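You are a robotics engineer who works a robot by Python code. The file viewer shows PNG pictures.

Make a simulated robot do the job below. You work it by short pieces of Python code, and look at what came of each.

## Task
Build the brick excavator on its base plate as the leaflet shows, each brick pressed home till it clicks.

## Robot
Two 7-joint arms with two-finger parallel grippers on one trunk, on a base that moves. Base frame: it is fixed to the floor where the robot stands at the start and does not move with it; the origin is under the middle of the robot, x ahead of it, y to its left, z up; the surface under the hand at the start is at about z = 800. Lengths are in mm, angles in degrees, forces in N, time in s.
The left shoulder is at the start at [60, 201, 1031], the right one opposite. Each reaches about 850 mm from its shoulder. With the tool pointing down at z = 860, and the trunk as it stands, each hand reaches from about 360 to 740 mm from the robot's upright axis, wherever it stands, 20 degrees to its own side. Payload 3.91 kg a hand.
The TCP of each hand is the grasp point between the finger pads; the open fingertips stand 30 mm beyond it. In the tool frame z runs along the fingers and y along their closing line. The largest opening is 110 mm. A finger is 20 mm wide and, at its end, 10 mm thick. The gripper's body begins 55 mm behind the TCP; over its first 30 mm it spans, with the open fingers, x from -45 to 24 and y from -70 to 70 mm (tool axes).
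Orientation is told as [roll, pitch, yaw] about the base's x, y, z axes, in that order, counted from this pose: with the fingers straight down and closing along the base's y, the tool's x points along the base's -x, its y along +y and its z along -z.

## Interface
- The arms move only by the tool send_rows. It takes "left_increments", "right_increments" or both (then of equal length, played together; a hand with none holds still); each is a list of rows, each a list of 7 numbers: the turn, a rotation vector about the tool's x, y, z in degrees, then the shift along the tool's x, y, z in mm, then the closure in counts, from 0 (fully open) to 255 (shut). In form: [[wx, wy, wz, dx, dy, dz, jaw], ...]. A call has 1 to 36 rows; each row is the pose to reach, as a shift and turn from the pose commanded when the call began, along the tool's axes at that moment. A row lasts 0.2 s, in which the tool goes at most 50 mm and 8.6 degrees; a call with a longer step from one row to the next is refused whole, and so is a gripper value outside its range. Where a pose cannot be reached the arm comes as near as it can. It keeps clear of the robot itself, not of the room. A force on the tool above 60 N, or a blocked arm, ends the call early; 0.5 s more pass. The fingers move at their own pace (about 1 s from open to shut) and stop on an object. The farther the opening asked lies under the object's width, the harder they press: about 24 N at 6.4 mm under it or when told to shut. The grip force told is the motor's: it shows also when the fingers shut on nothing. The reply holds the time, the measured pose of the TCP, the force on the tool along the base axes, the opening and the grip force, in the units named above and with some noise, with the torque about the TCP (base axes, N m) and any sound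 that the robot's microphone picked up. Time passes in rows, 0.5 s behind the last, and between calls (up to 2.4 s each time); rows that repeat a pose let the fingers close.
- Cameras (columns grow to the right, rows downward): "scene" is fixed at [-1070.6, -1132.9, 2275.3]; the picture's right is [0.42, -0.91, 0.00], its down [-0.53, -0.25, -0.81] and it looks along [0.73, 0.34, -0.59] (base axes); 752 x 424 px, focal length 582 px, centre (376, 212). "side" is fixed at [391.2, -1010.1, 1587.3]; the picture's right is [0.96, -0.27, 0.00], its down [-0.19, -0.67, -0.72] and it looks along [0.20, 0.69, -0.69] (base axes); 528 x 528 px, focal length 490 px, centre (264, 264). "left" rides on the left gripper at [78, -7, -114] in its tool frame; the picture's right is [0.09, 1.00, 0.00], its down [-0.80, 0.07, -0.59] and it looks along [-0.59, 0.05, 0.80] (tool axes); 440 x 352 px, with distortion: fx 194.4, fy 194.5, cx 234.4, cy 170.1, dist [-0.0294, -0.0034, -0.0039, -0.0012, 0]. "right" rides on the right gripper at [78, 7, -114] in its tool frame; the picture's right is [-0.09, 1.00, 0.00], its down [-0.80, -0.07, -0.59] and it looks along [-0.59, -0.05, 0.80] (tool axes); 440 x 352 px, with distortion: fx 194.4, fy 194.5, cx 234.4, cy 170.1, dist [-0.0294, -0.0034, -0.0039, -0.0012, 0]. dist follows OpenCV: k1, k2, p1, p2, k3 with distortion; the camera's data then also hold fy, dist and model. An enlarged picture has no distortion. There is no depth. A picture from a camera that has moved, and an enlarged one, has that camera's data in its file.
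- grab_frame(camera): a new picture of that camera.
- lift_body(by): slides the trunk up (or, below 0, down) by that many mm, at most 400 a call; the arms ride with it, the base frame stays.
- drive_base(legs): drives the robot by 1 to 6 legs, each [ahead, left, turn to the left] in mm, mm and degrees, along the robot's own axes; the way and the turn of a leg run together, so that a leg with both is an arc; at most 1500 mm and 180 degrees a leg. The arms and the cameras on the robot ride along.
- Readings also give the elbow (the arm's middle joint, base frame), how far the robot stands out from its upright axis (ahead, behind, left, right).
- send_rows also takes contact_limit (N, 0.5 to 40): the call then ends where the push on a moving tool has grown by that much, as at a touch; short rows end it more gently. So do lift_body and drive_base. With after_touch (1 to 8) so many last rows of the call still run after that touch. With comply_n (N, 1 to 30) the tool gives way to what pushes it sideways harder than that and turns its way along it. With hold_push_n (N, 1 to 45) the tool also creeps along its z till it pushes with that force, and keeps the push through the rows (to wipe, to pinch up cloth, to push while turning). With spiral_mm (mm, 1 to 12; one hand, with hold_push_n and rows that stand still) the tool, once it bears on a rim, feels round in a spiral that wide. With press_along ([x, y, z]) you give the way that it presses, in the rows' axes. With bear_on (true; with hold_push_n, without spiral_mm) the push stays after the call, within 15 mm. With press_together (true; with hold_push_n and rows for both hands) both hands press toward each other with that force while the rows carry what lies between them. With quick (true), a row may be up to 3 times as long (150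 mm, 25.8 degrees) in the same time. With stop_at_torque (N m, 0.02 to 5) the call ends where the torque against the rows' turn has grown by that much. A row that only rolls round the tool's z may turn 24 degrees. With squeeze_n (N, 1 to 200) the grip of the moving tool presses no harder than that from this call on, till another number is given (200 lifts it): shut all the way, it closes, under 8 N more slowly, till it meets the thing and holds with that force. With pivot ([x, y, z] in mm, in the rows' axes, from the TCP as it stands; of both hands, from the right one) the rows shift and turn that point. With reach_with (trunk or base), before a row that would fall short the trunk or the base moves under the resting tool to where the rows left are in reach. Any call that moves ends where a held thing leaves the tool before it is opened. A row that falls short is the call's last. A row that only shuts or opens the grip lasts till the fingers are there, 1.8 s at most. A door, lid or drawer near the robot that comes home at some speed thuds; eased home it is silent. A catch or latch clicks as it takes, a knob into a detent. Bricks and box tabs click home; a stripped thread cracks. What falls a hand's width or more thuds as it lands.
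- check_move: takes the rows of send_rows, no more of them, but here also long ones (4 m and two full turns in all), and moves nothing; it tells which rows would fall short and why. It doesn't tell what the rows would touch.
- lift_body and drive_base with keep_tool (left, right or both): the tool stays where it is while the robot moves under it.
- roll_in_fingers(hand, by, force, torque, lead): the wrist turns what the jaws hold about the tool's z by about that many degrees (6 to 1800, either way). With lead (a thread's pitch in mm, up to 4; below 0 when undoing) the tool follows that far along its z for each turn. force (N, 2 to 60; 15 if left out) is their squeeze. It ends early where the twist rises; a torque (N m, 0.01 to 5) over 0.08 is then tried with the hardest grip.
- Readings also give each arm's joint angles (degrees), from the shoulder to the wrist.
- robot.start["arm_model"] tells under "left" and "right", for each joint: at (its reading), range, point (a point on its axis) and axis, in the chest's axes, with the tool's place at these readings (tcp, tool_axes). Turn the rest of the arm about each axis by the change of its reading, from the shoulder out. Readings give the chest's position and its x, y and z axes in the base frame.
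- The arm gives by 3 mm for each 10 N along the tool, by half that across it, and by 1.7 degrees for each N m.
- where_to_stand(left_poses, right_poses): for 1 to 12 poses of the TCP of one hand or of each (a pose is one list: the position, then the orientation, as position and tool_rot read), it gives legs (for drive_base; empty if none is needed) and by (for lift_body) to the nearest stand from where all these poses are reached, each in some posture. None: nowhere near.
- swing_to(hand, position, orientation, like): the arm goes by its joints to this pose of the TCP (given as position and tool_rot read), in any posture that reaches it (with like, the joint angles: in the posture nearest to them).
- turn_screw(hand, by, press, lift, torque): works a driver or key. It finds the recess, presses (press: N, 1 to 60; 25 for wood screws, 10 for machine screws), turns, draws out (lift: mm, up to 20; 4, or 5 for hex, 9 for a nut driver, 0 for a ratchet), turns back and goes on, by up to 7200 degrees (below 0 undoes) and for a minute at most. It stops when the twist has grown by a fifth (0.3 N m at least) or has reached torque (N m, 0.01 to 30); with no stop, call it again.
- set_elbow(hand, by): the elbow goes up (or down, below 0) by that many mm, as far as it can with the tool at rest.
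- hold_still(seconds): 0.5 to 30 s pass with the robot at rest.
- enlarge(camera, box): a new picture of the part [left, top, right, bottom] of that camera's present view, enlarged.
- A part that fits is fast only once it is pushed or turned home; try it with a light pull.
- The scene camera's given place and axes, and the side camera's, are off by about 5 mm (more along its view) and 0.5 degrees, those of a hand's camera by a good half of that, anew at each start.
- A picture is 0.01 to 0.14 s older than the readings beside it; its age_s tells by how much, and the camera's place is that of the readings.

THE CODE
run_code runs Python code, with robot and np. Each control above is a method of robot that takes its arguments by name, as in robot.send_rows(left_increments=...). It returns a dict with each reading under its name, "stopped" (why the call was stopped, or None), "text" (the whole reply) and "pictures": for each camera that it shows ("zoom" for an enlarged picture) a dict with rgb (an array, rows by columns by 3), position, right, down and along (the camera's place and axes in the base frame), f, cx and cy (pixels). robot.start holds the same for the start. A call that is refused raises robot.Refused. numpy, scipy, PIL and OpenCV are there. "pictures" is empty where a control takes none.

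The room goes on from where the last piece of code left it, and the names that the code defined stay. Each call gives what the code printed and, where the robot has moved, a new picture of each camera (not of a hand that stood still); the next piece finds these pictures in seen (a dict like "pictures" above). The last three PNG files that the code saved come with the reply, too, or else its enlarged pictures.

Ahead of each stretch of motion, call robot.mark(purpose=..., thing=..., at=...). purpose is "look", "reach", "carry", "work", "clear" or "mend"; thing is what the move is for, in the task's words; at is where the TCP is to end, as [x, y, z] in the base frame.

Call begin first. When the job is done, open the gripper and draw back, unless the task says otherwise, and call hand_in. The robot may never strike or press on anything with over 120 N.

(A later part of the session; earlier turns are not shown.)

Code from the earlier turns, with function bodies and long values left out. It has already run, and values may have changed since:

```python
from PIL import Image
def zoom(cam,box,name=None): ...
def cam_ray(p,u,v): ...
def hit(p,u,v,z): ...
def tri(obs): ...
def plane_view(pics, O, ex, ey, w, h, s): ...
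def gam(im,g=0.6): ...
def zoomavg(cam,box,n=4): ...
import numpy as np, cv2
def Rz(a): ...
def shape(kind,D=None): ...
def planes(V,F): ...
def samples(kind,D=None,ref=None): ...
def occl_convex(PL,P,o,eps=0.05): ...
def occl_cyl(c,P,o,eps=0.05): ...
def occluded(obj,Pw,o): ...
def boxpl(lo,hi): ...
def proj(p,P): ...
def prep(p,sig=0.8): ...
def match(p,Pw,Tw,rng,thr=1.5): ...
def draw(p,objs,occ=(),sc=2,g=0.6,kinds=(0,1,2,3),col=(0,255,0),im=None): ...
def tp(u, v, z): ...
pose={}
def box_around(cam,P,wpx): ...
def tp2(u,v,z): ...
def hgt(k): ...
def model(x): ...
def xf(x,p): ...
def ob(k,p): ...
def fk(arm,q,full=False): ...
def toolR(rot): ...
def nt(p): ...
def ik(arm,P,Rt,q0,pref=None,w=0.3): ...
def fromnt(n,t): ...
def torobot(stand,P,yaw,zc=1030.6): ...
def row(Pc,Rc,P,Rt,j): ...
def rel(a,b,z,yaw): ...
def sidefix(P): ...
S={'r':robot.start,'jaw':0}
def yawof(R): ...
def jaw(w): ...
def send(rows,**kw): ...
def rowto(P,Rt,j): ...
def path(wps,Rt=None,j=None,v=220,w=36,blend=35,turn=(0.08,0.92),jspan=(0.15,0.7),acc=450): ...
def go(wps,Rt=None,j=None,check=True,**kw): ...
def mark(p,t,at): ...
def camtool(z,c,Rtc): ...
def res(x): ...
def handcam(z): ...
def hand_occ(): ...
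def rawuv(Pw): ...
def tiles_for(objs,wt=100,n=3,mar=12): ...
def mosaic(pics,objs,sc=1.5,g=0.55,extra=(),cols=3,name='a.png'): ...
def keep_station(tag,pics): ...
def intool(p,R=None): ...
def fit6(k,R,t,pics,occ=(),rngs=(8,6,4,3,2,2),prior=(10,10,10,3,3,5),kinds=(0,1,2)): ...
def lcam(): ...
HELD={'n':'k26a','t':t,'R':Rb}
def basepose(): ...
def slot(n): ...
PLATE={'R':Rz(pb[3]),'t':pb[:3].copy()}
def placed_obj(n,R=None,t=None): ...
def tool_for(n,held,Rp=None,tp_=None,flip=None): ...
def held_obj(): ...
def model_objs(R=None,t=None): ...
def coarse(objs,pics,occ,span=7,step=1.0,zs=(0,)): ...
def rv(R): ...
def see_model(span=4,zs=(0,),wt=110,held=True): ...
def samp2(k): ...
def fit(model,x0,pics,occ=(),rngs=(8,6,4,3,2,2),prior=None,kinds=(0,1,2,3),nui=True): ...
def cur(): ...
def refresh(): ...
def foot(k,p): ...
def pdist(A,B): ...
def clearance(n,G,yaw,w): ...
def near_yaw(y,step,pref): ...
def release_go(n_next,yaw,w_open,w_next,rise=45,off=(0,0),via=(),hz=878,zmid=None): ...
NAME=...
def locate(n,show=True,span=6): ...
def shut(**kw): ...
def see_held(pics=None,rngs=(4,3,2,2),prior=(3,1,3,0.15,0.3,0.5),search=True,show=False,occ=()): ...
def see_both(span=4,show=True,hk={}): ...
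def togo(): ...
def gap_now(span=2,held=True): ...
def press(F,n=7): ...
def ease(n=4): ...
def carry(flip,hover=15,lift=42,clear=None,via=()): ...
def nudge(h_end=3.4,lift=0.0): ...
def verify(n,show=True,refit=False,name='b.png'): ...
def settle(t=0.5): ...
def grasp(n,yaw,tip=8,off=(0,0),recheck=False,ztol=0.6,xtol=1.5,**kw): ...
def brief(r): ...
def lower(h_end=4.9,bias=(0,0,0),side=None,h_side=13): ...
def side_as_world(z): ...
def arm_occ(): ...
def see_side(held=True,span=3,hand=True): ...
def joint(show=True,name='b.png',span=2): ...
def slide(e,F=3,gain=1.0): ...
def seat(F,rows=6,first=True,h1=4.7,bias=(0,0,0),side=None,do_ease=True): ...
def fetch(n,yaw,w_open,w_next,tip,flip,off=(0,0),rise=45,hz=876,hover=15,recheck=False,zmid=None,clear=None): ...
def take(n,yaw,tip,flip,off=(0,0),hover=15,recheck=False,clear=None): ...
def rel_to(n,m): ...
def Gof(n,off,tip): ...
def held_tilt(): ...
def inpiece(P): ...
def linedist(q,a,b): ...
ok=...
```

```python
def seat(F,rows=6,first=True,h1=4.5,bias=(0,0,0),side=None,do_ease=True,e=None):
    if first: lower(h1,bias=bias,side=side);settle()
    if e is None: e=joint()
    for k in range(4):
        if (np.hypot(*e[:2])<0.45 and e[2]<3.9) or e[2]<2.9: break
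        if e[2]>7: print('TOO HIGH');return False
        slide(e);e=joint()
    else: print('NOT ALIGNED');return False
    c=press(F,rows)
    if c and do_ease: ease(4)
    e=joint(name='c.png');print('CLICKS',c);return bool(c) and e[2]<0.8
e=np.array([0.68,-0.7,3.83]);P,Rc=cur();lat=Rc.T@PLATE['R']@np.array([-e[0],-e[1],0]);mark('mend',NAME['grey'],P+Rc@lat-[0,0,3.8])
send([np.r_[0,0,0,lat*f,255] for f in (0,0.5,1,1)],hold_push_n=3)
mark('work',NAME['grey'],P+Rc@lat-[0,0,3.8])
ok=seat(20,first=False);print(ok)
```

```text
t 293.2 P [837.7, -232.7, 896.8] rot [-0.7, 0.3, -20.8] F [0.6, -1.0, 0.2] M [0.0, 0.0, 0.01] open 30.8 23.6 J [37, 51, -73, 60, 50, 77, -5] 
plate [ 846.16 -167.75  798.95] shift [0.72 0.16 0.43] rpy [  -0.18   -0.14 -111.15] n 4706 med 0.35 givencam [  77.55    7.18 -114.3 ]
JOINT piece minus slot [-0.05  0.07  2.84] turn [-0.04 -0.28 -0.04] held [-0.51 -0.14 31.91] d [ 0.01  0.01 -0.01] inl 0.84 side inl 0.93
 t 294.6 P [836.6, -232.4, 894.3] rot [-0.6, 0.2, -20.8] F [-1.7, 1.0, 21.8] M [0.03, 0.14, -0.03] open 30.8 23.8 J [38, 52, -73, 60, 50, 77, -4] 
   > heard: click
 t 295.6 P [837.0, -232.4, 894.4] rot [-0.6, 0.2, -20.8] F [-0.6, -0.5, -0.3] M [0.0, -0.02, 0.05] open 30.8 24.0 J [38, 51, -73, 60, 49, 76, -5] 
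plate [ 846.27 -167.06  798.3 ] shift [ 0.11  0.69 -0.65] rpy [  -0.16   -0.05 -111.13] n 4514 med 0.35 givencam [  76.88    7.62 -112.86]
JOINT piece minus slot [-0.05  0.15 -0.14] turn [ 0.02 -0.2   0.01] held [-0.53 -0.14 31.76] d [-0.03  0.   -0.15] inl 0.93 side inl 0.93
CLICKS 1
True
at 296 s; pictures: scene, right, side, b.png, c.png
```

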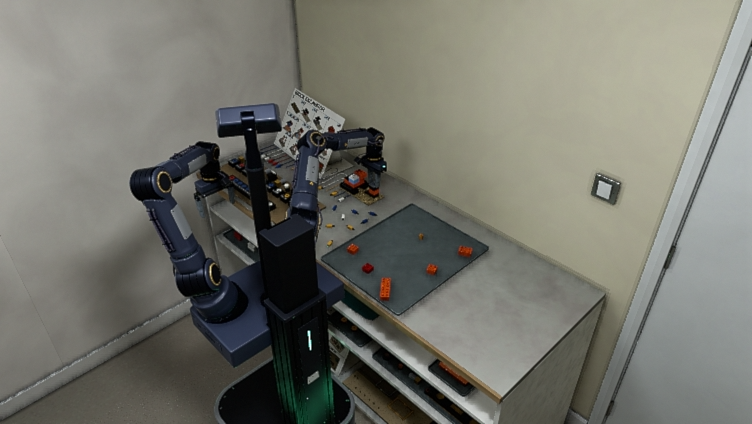

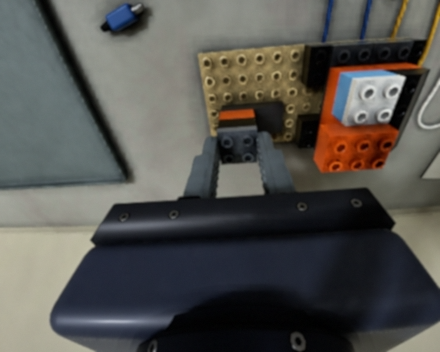

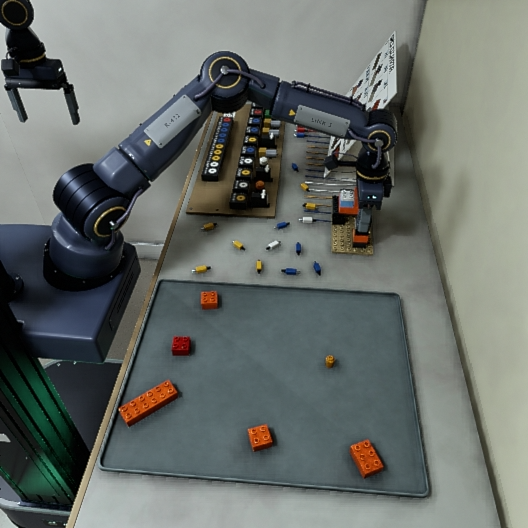

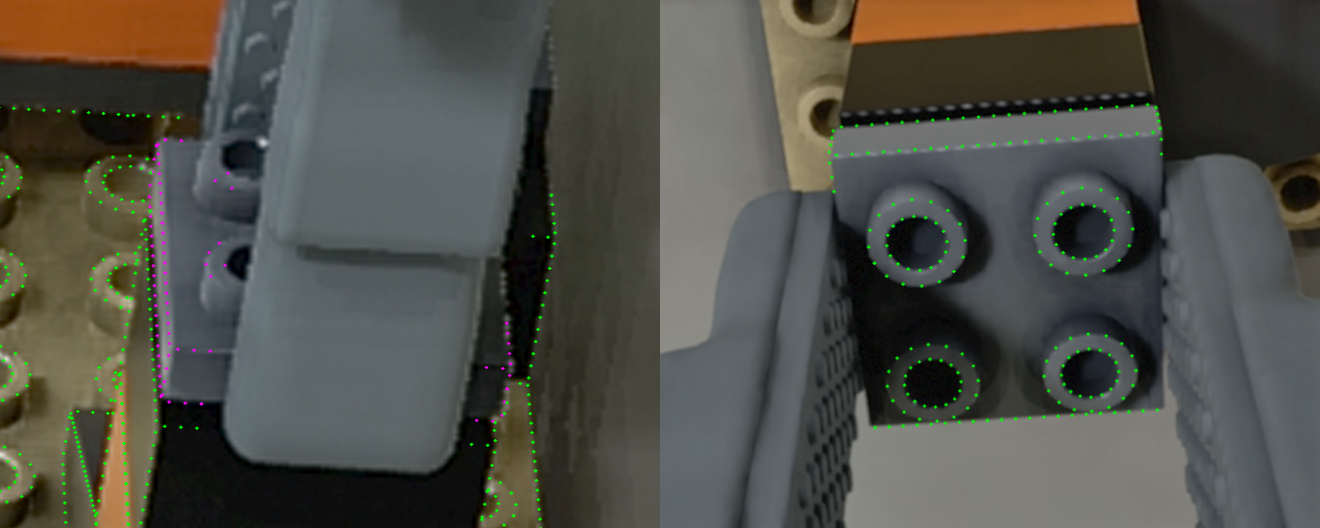

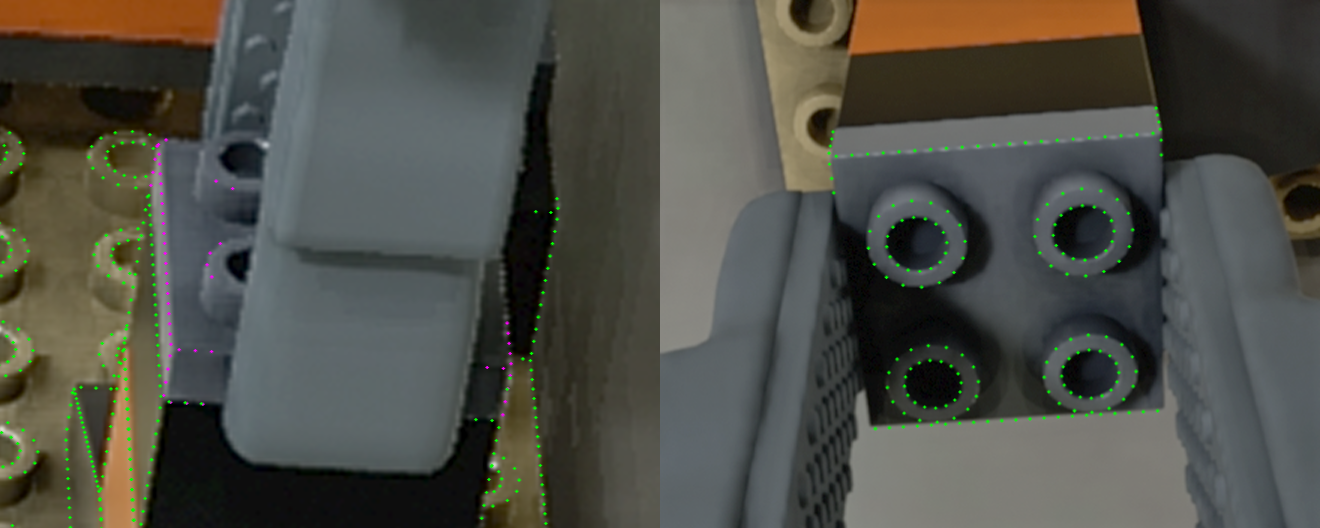

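```python
ok=fetch('o23b',pose['o23b'][3],42,44,8.5,-111,off=(-8.5,0),rise=36,hover=15)
mosaic(tiles_for(model_objs(),wt=130,n=1),model_objs(),extra=[held_obj()],sc=1.0)
```

```text
t 296.4 P [836.8, -232.4, 894.4] rot [-0.7, 0.3, -20.7] F [-1.0, 0.8, -0.2] M [0.01, 0.0, -0.01] open 42.2 0.0 J [38, 51, -73, 60, 49, 76, -5] 
 t 300.4 P [633.7, -709.3, 873.6] rot [-0.1, 0.4, -85.0] F [-0.1, -0.6, 0.8] M [-0.04, 0.02, -0.01] open 44.0 0.1 J [107, 60, -65, 39, 68, 87, 11] 
o23b at [ 637.11 -718.    802.32  -84.68] moved [0.59 0.16 0.32 0.05] n 632 med 0.25 inl 0.9 nui [ 0.04 -0.02 -0.08  0.04]
 t 302.2 P [634.6, -709.6, 841.9] rot [0.0, -0.2, -85.0] F [-0.2, -0.8, 0.3] M [0.04, 0.03, -0.03] open 44.0 0.1 J [106, 62, -64, 41, 68, 83, 11] 
 t 303.3 P [634.8, -709.9, 841.9] rot [-0.1, -0.1, -84.7] F [-0.1, 0.6, -0.3] M [0.0, -0.04, 0.03] open 30.4 24.2 J [106, 62, -64, 40, 68, 84, 11] 
 t 307.9 P [869.0, -157.8, 943.3] rot [0.3, -0.2, -111.2] F [-0.5, -0.5, 0.0] M [0.03, -0.01, 0.01] open 30.4 23.1 J [35, 56, -84, 45, 59, 89, 96] 
held [-9.7 -0.1 39.8] shift [-1.2 -0.1  1.3] tilt [ 0.08  0.08 -0.24] n 486 med 0.35 inl 0.88 nui [-0.03  0.    0.29  0.13]
plate [ 846.39 -166.92  798.56] shift [0.12 0.14 0.26] rpy [   0.01    0.02 -111.24] n 4800 med 0.62 givencam [  77.79    7.1  -113.12]
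plate [ 846.39 -166.92  798.54] shift [-0.01 -0.   -0.02] rpy [   0.      0.02 -111.24] n 4796 med 0.63 givencam [  77.79    7.1  -113.12]
JOINT piece minus slot [ 0.99  2.13 15.57] turn [0.07 0.01 0.29] held [-9.41 -0.17 39.42] d [ 0.28 -0.07 -0.38] inl 0.91 side inl 0.94
to go [ 1.06 -2.12 15.56] [ 0.07 -0.01  0.29]
at 308 s; pictures: scene, right, side, b.png, a.png
```

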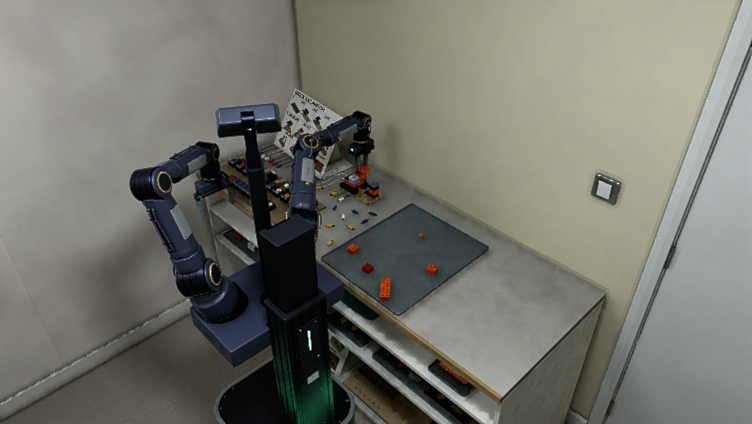

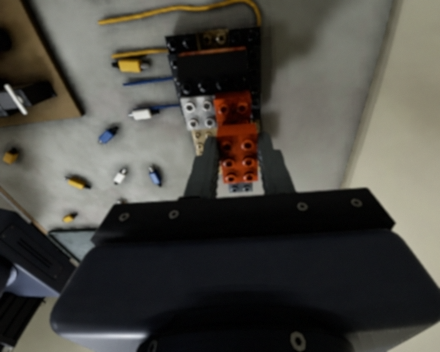

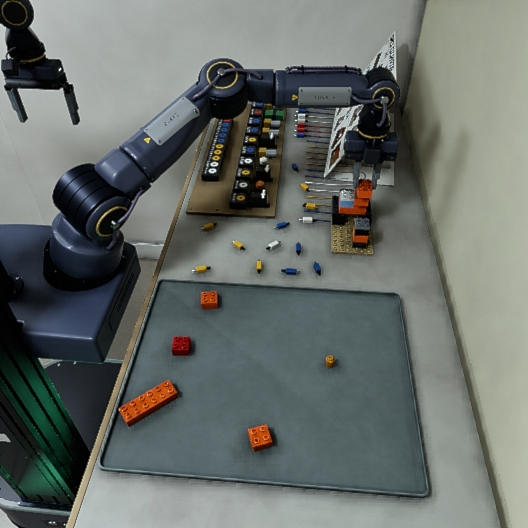

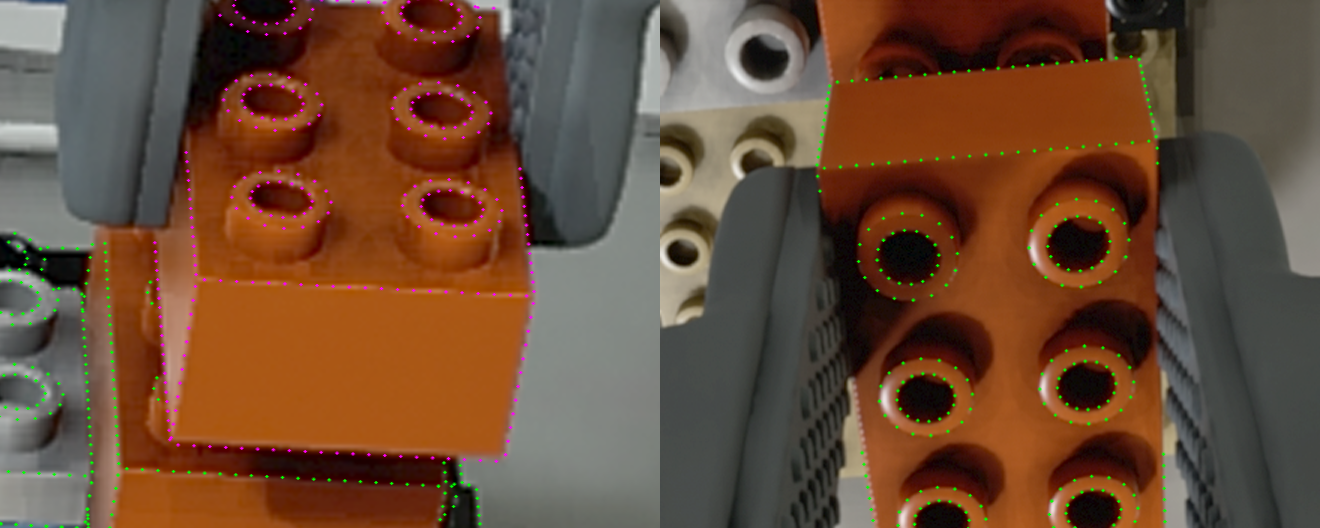

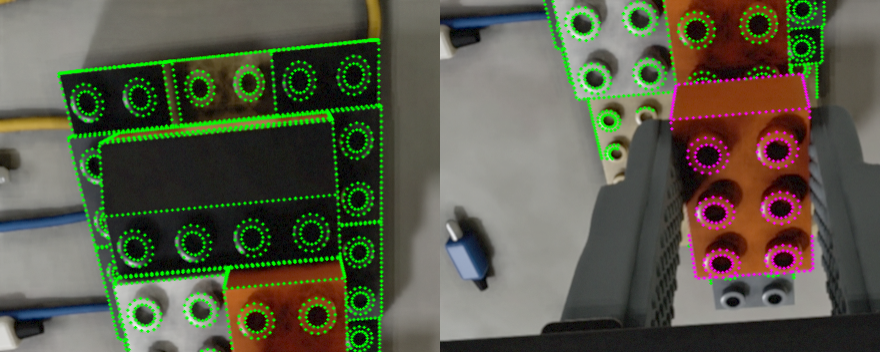

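```python
ok=seat(19);print(ok)
zz=zoomavg('side',[315,165,400,250]);Image.fromarray(gam(cv2.resize(zz['rgb'],None,fx=1.5,fy=1.5,interpolation=cv2.INTER_CUBIC),0.6)).save('a.png')
```

```text
t 309.4 P [866.7, -157.4, 932.3] rot [0.2, -0.2, -111.6] F [-0.7, -0.8, 0.8] M [-0.02, 0.01, 0.05] open 30.4 24.0 J [34, 58, -86, 46, 61, 88, 96] 
plate [ 845.57 -167.53  799.28] shift [-0.82 -0.61  0.74] rpy [  -0.09   -0.03 -111.21] n 4351 med 0.6 givencam [  78.44    7.08 -112.53]
JOINT piece minus slot [0.19 0.03 3.51] turn [ 0.08 -0.03 -0.17] held [-9.42 -0.15 39.31] d [-0.    0.02 -0.1 ] inl 0.91 side inl 0.94
 t 311.3 P [866.2, -157.9, 926.2] rot [0.2, 0.0, -111.6] F [-0.9, -1.1, 19.0] M [0.07, 0.11, 0.02] open 30.4 24.2 J [35, 58, -85, 46, 61, 88, 96] 
   > heard: click
 t 312.3 P [866.5, -157.4, 926.3] rot [0.1, -0.1, -111.6] F [1.7, 0.1, 0.3] M [0.07, -0.05, 0.0] open 30.4 24.4 J [34, 58, -85, 47, 60, 88, 96] 
plate [ 845.55 -166.68  798.16] shift [-0.02  0.86 -1.12] rpy [  -0.16    0.02 -111.25] n 4308 med 0.59 givencam [  78.92    6.88 -113.91]
JOINT piece minus slot [ 0.1   0.04 -0.05] turn [ 0.16  0.15 -0.11] held [-9.34 -0.14 39.23] d [ 0.07  0.01 -0.09] inl 0.9 side inl 0.93
CLICKS 1
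True
at 312 s; pictures: scene, right, side, b.png, c.png, a.png
```

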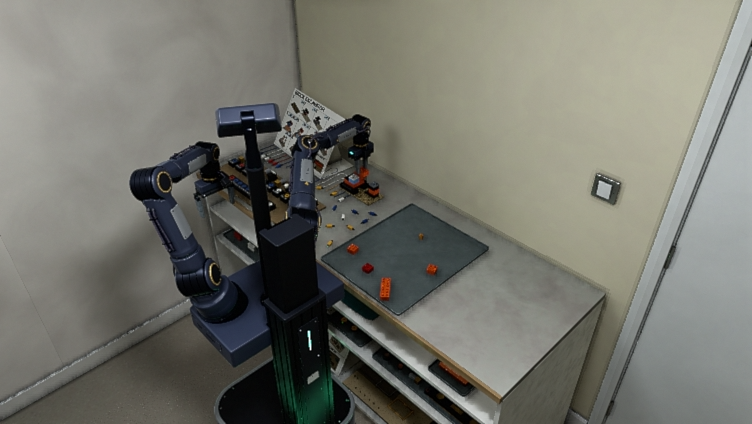

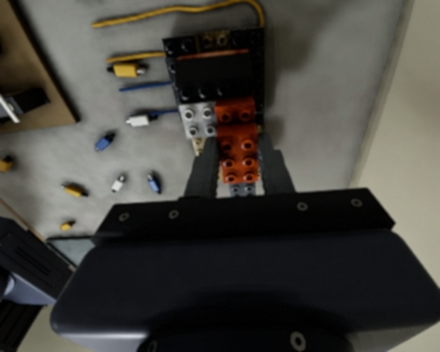

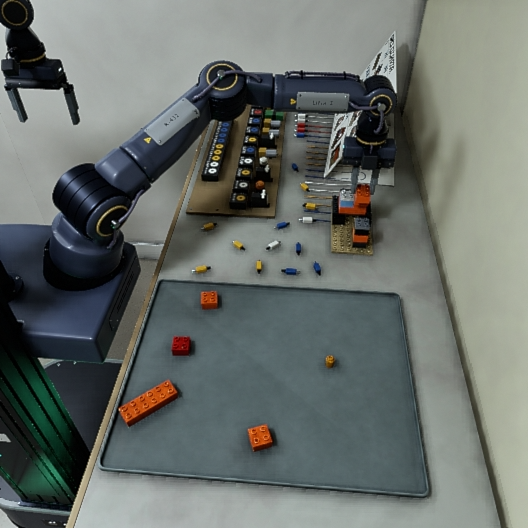

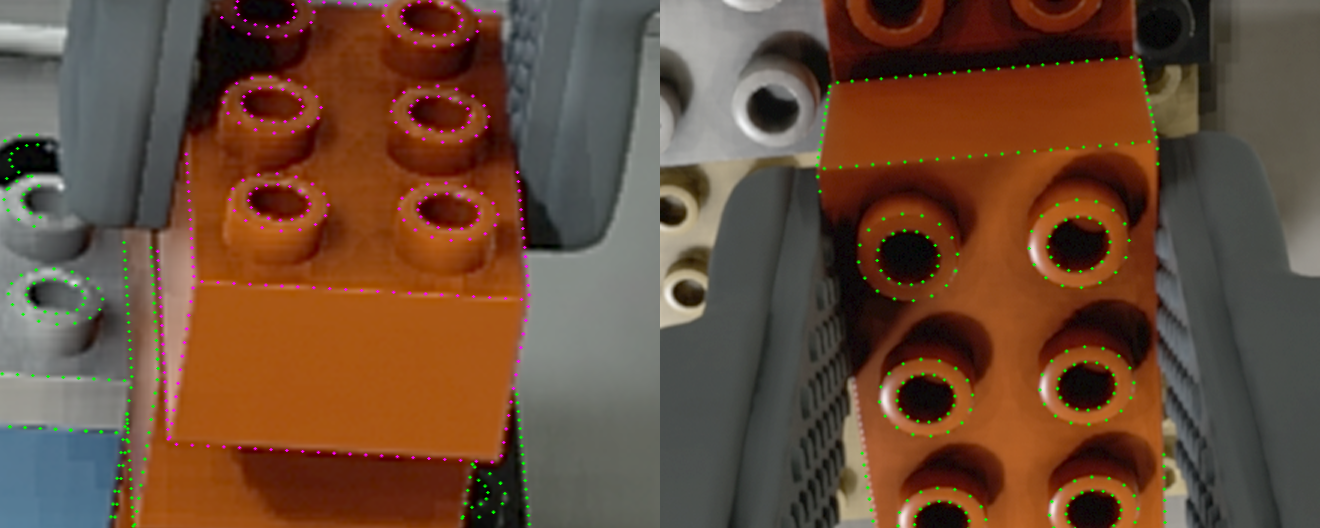

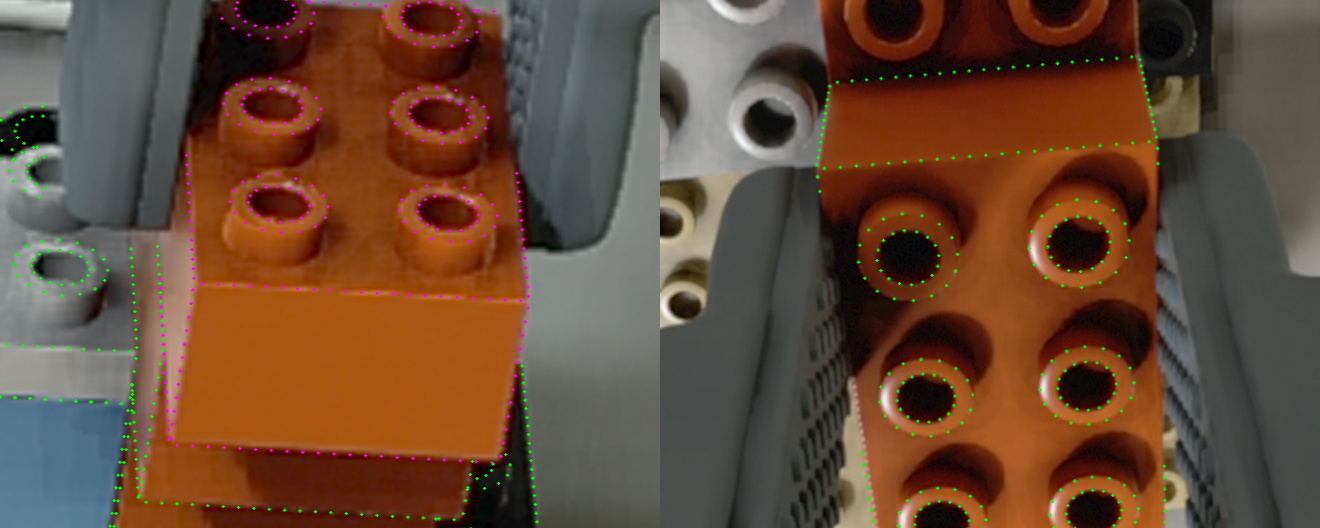

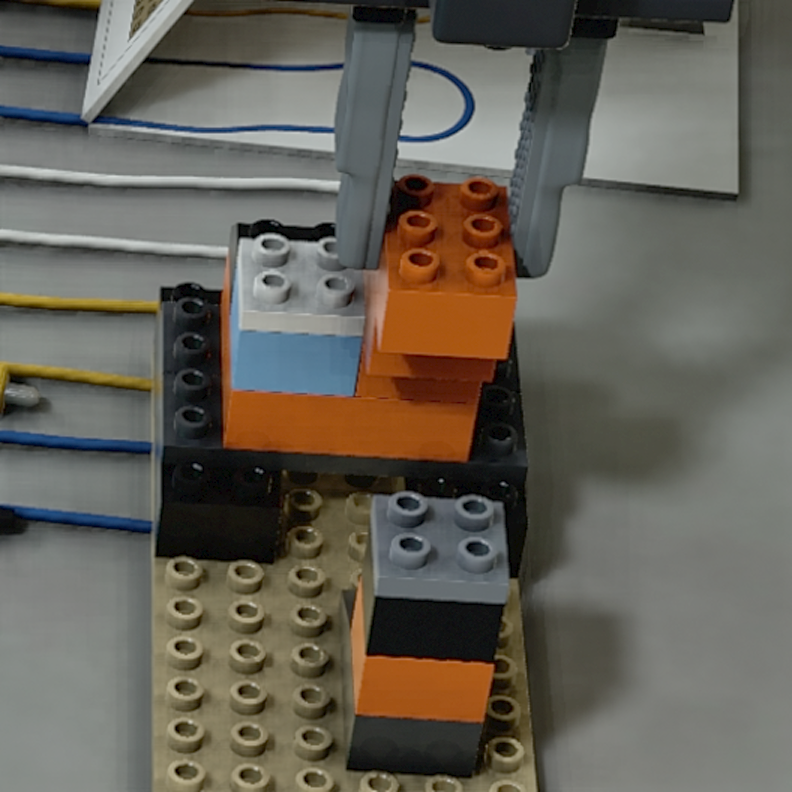

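```python
if fetch('o22d',pose['o22d'][3],42,44,8.5,-111,rise=38,hover=15,clear=936):
    ok=seat(19);print(ok,S['r']['right_elbow'])
```

```text
t 313.1 P [866.3, -157.7, 926.1] rot [0.2, -0.1, -111.7] F [1.3, -0.6, 0.4] M [0.0, 0.04, 0.0] open 41.7 0.1 J [34, 58, -85, 47, 60, 88, 96] 
 t 317.5 P [482.8, -638.7, 875.3] rot [0.0, 0.2, -89.2] F [0.0, -0.6, -0.5] M [0.01, 0.03, 0.0] open 43.5 0.0 J [97, 44, -64, 86, 61, 72, -14] 
o22d at [ 483.42 -638.78  802.77  -89.11] moved [ 0.09  0.27  0.77 -0.12] n 234 med 0.3 inl 0.91 nui [ 0.04 -0.02  0.02  0.05]
 t 319.3 P [482.2, -639.1, 841.2] rot [0.0, 0.3, -89.2] F [-0.5, -0.4, 0.4] M [-0.01, -0.03, -0.01] open 43.5 0.1 J [98, 48, -62, 87, 64, 69, -16] 
 t 320.3 P [482.3, -638.9, 840.7] rot [0.1, -0.1, -89.2] F [1.1, -0.1, 0.5] M [-0.03, 0.0, -0.01] open 30.5 24.1 J [98, 48, -62, 87, 65, 68, -16] 
 t 324.7 P [838.1, -233.2, 921.4] rot [-0.2, 0.1, -111.1] F [0.3, 0.4, 0.8] M [-0.01, 0.0, 0.01] open 30.5 24.1 J [36, 53, -83, 59, 57, 83, 83] 
held [ 0.43 -0.12 38.67] shift [ 0.43 -0.12  0.17] tilt [ 0.   -0.16  0.54] n 200 med 0.32 inl 0.83 nui [-0.03  0.01  0.23  0.22]
plate [ 845.02 -167.38  798.35] shift [-0.53 -0.7   0.19] rpy [  -0.05    0.08 -111.26] n 2848 med 0.38 givencam [  77.76    6.8  -113.64]
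plate [ 845.   -167.38  798.32] shift [-0.02 -0.   -0.03] rpy [  -0.06    0.07 -111.26] n 2868 med 0.36 givencam [  77.76    6.8  -113.64]
JOINT piece minus slot [-1.01  1.28 14.79] turn [-0.22  0.01 -0.36] held [ 0.7  -0.13 38.22] d [ 0.27 -0.01 -0.45] inl 0.91 side inl 0.94
to go [-1.01 -1.39 14.79] [-0.22 -0.01 -0.36]
 t 326.2 P [836.7, -233.8, 912.1] rot [-0.2, -0.1, -110.7] F [-0.3, -0.1, -0.1] M [0.0, 0.01, 0.03] open 30.5 24.0 J [36, 54, -82, 60, 57, 82, 82] 
plate [ 845.77 -166.8   798.64] shift [0.77 0.58 0.32] rpy [  -0.11    0.11 -111.27] n 2633 med 0.38 givencam [  78.46    6.56 -113.28]
JOINT piece minus slot [ 0.22 -0.78  5.16] turn [-0.06 -0.24 -0.  ] held [ 0.69 -0.12 38.26] d [-0.    0.01  0.04] inl 0.9 side inl 0.94
 t 327.7 P [836.7, -233.9, 910.8] rot [-0.2, -0.1, -110.7] F [-0.4, 0.8, 4.7] M [0.04, 0.03, -0.07] open 30.5 24.1 J [36, 54, -82, 60, 57, 82, 82] 
plate [ 844.91 -167.27  799.28] shift [-0.85 -0.47  0.64] rpy [  -0.11    0.11 -111.39] n 2544 med 0.38 givencam [  78.37    6.6  -113.33]
JOINT piece minus slot [-0.1   0.12  3.05] turn [-0.03 -0.25  0.11] held [ 0.68 -0.1  38.28] d [-0.01  0.02  0.02] inl 0.91 side inl 0.92
 t 329.1 P [836.3, -232.9, 907.7] rot [-0.1, 0.0, -110.7] F [-1.3, 1.2, 19.7] M [0.05, 0.11, -0.03] open 30.5 23.8 J [36, 54, -82, 60, 58, 81, 82] 
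   > heard: click
 t 330.1 P [836.6, -233.1, 906.4] rot [-0.1, 0.0, -110.7] F [-0.7, 0.8, 0.3] M [0.0, 0.01, 0.03] open 30.5 23.6 J [36, 54, -82, 60, 57, 81, 82] 
plate [ 845.55 -167.39  798.4 ] shift [ 0.63 -0.12 -0.88] rpy [  -0.08    0.2  -111.24] n 2423 med 0.39 givencam [  77.54    7.63 -113.51]
JOINT piece minus slot [-0.03  0.16 -0.26] turn [ 0.02 -0.29  0.1 ] held [ 0.62 -0.1  38.3 ] d [-0.06 -0.    0.01] inl 0.89 side inl 0.93
CLICKS 1
True [563.3, -88.1, 1163.9]
at 330 s; pictures: scene, right, side, b.png, c.png
```

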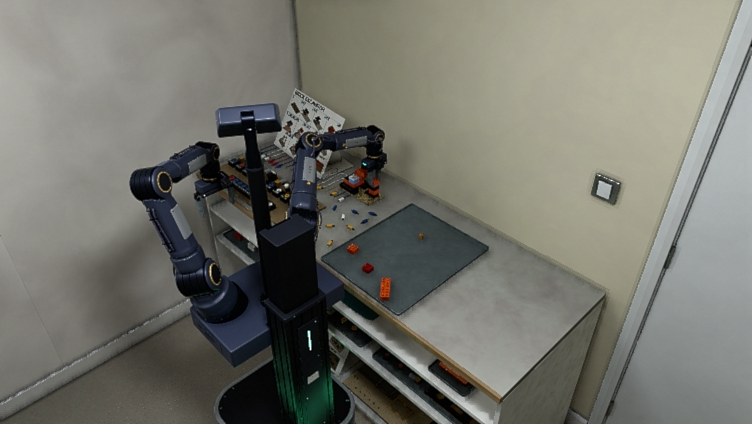

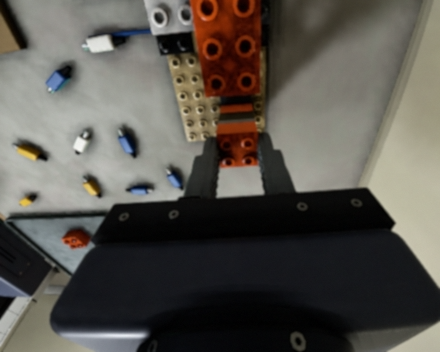

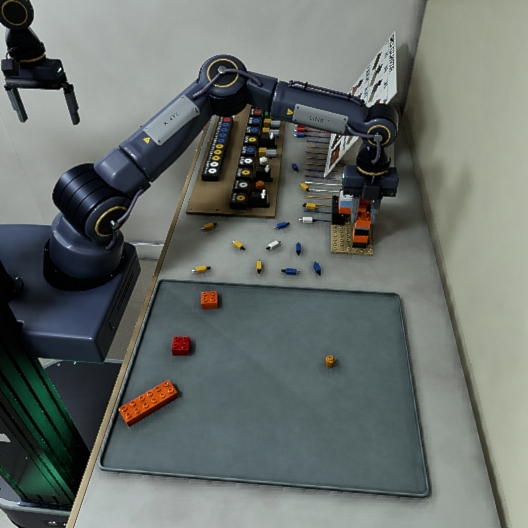

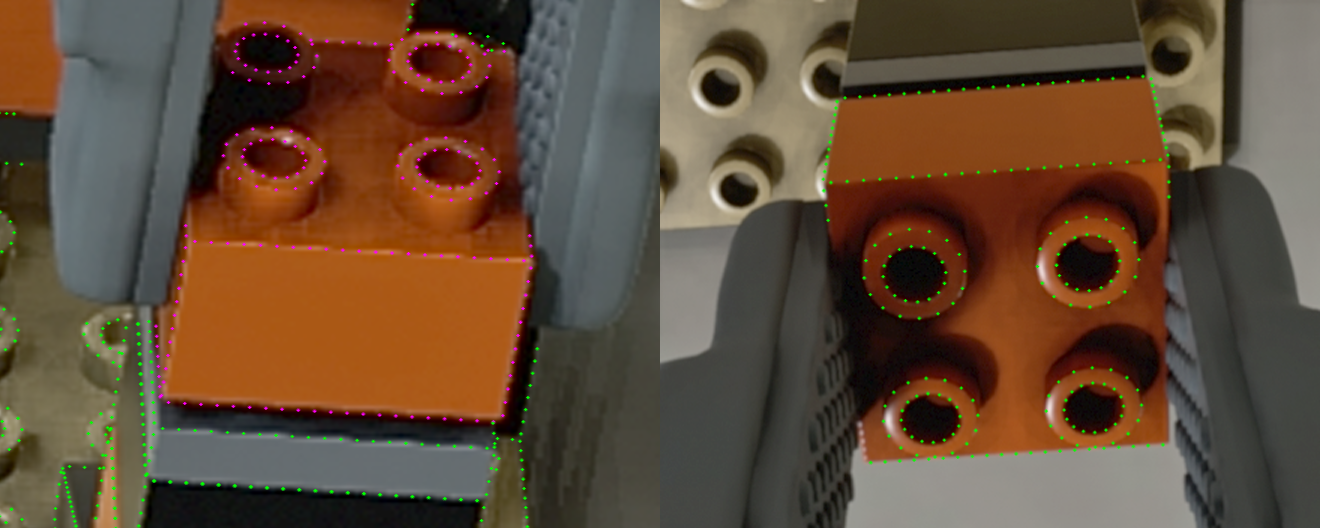

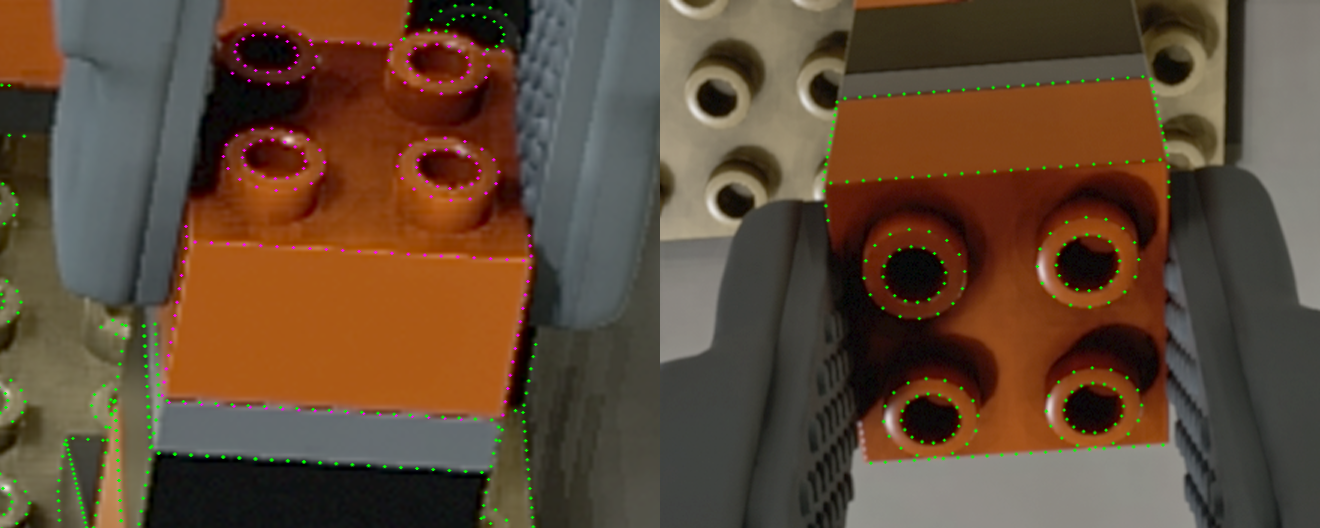

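```python
def trial(poses):
    P,Rc=cur();return robot.check_move(right_increments=[row(P,Rc,p,toolR([0,0,y]),0) for p,y in poses])['text']
P,Rc=cur();y0=yawof(Rc)
for y in (pose['o22b'][3],pose['o22b'][3]+90):
    G=Gof('o22b',(0,0),8.5)
    print(round(y),trial([(P+[0,0,38],y0),(G+[0,0,55],y),(G+[0,0,35],y),(G+[3,3,0],y),(G+[-3,-3,-2],y),(G+[0,0,45],y),(P+[0,0,45],y0)]))
```

```text
-101 every row is in reach
-11 every row is in reach
at 330 s; pictures: scene, side
```

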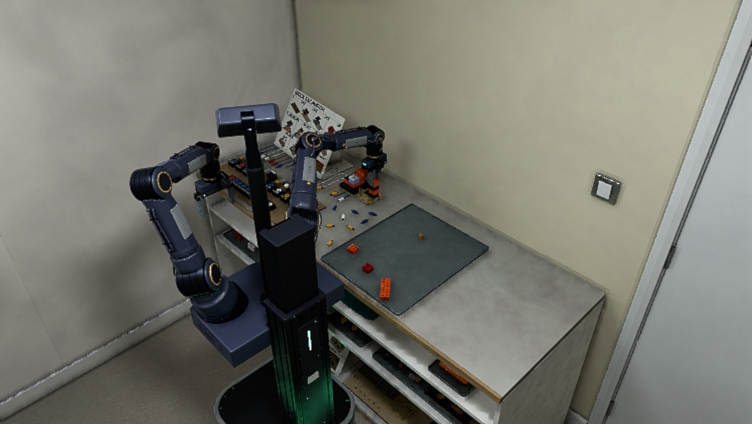

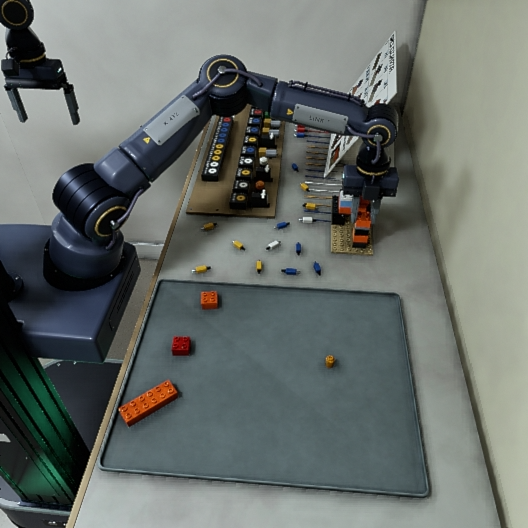

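```python
if fetch('o22b',pose['o22b'][3],42,44,8.5,-111,rise=38,hover=15,clear=955):
    ok=seat(19);print(ok,S['r']['right_elbow'])
```

```text
t 330.9 P [835.2, -233.7, 906.6] rot [-0.2, -0.1, -110.7] F [0.4, 0.8, -0.2] M [-0.04, 0.04, 0.01] open 41.2 0.1 J [36, 54, -82, 60, 57, 81, 82] 
 t 334.4 P [462.0, -315.3, 875.7] rot [-0.2, 0.2, -100.8] F [0.6, 0.0, -0.9] M [-0.01, -0.02, -0.03] open 43.4 0.0 J [0, 25, -114, 142, 51, 40, 20] 
o22b at [ 462.17 -317.71  802.08 -100.82] moved [ 0.31  0.85  0.08 -0.16] n 233 med 0.29 inl 0.91 nui [-0.03 -0.    0.04 -0.  ]
 t 336.4 P [462.2, -319.6, 841.6] rot [-0.2, 0.1, -100.8] F [-0.2, 0.5, 0.0] M [0.05, -0.01, 0.02] open 43.4 0.0 J [19, 16, -88, 142, 54, 27, 18] 
 t 337.5 P [461.1, -319.5, 842.1] rot [0.3, 0.1, -100.8] F [-0.4, -0.8, 3.7] M [0.04, -0.03, -0.01] open 30.6 24.2 J [19, 16, -89, 143, 54, 26, 18] 
 t 341.2 P [837.5, -235.3, 937.8] rot [-0.2, -0.2, -111.4] F [-0.6, -0.1, -0.6] M [0.01, -0.01, 0.01] open 30.6 24.0 J [36, 51, -82, 58, 54, 84, 84] 
held [ 1.75 -0.08 39.63] shift [ 1.75 -0.08  1.13] tilt [ 0.05 -0.04 -0.11] n 199 med 0.33 inl 0.9 nui [-0.03  0.01  0.24  0.21]
plate [ 844.74 -166.81  798.7 ] shift [-0.81  0.57  0.3 ] rpy [  -0.07    0.17 -111.32] n 3486 med 0.35 givencam [  78.33    6.86 -113.55]
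plate [ 844.74 -166.81  798.72] shift [0.01 0.   0.02] rpy [  -0.07    0.17 -111.32] n 3458 med 0.36 givencam [  78.33    6.86 -113.55]
JOINT piece minus slot [-0.09  1.58 10.53] turn [-0.43 -0.25 -0.05] held [ 1.91 -0.19 39.38] d [ 0.16 -0.1  -0.25] inl 0.93 side inl 0.93
to go [-0.2  -1.85 10.54] [-0.43  0.25 -0.05]
 t 342.9 P [835.7, -233.8, 933.2] rot [-0.2, -0.2, -111.4] F [-0.2, 0.4, 0.2] M [0.03, -0.05, 0.05] open 30.6 24.6 J [35, 51, -82, 59, 54, 83, 84] 
plate [ 845.96 -167.12  799.42] shift [ 1.22 -0.31  0.7 ] rpy [  -0.08    0.13 -111.33] n 3106 med 0.36 givencam [  78.53    7.91 -113.25]
JOINT piece minus slot [-0.74 -0.59  4.64] turn [-0.5  -0.22 -0.07] held [ 1.93 -0.21 39.38] d [ 0.02 -0.03 -0.01] inl 0.92 side inl 0.94
 t 344.4 P [835.7, -234.0, 930.7] rot [-0.1, 0.2, -111.4] F [-1.5, -0.5, 2.9] M [0.01, 0.04, -0.02] open 30.6 24.0 J [35, 51, -82, 59, 55, 83, 84] 
plate [ 844.88 -166.09  799.9 ] shift [-1.09  1.04  0.48] rpy [  -0.2     0.23 -111.43] n 3094 med 0.35 givencam [  78.25    7.25 -113.82]
JOINT piece minus slot [-0.16  0.11  2.93] turn [-0.22  0.1   0.01] held [ 2.05 -0.21 39.18] d [ 0.12  0.   -0.2 ] inl 0.91 side inl 0.92
 t 345.8 P [836.1, -234.3, 927.2] rot [0.2, 0.0, -111.4] F [-1.8, -0.2, 20.2] M [0.01, 0.11, 0.03] open 30.6 23.7 J [36, 52, -81, 59, 55, 82, 84] 
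   > heard: click
 t 346.8 P [836.3, -234.4, 927.4] rot [0.1, 0.0, -111.4] F [1.2, 1.6, 1.6] M [-0.04, -0.01, 0.03] open 30.6 24.1 J [35, 51, -81, 60, 54, 82, 84] 
plate [ 845.1  -166.7   798.87] shift [ 0.22 -0.61 -1.03] rpy [  -0.08    0.09 -111.39] n 2888 med 0.37 givencam [  78.07    6.96 -113.24]
JOINT piece minus slot [-0.21  0.34 -0.3 ] turn [-0.2   0.23  0.04] held [ 2.07 -0.23 39.25] d [ 0.02 -0.02  0.07] inl 0.88 side inl 0.92
CLICKS 1
True [558.9, -93.1, 1175.7]
at 347 s; pictures: scene, right, side, b.png, c.png
```

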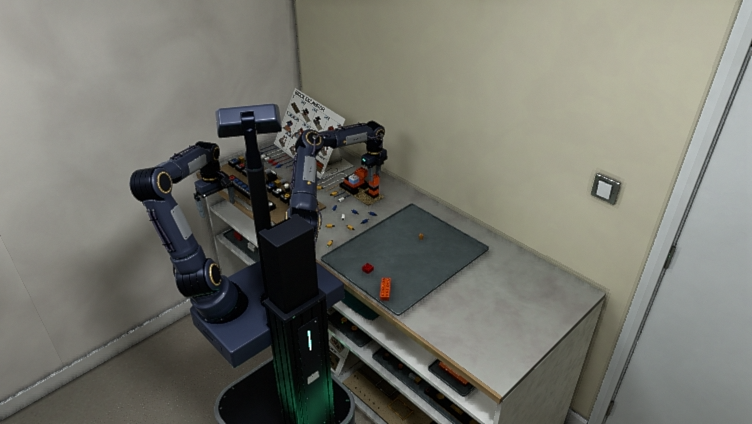

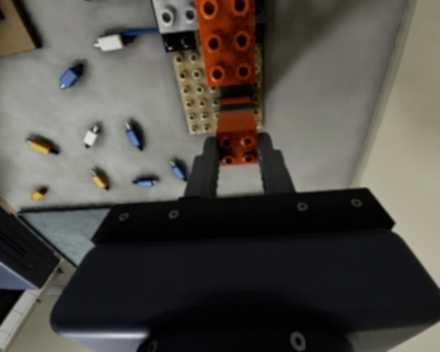

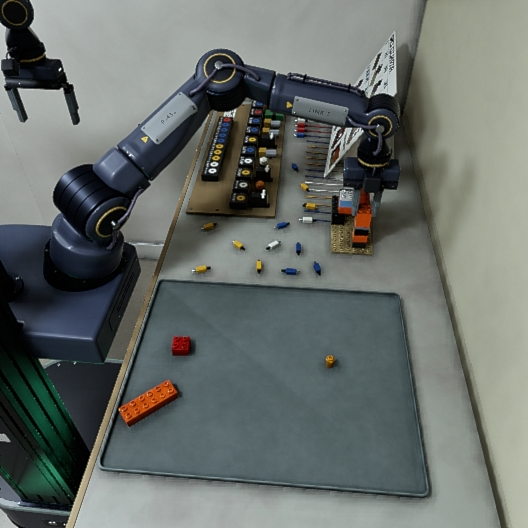

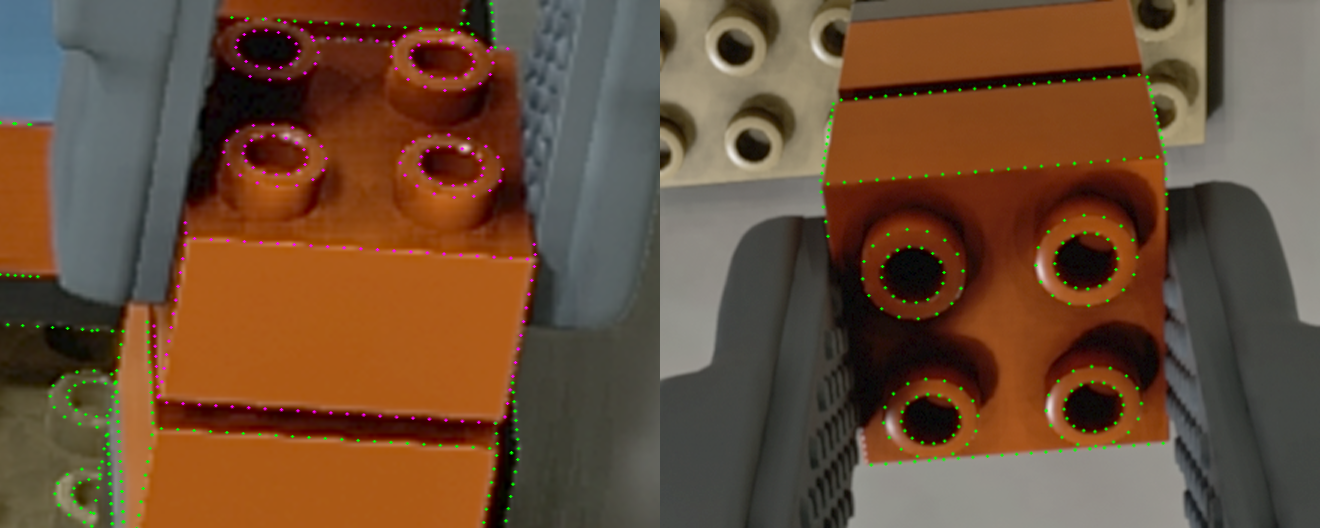

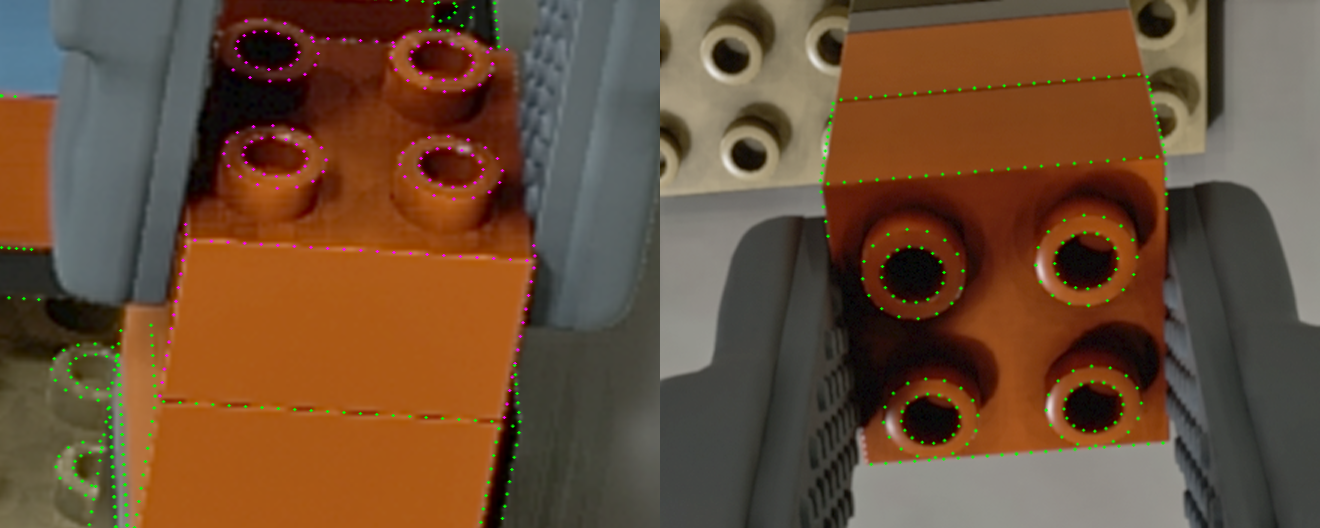

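```python
n='yel';release_go(n,-50,42,28,rise=38,hz=872);settle();inf=locate(n);print(intool(pose[n])[0])
```

```text
t 347.6 P [836.5, -234.5, 927.3] rot [0.1, 0.1, -111.5] F [-0.6, -0.6, 0.3] M [0.03, -0.01, 0.0] open 41.8 0.0 J [36, 51, -81, 59, 54, 82, 84] 
 t 351.7 P [648.9, -529.7, 874.0] rot [-0.1, 0.1, -49.7] F [0.5, 0.1, -0.4] M [-0.01, 0.01, -0.02] open 28.5 0.0 J [73, 39, -62, 83, 50, 65, -23] 
yel at [ 649.33 -530.24  802.86    0.13] moved [ 1.01 -0.13 -0.54  0.  ] n 63 med 0.33 inl 0.84 nui [ 0.02 -0.05  0.06  0.12]
[-0.96 -0.15 71.11]
at 352 s; pictures: scene, right, side, a.png
```

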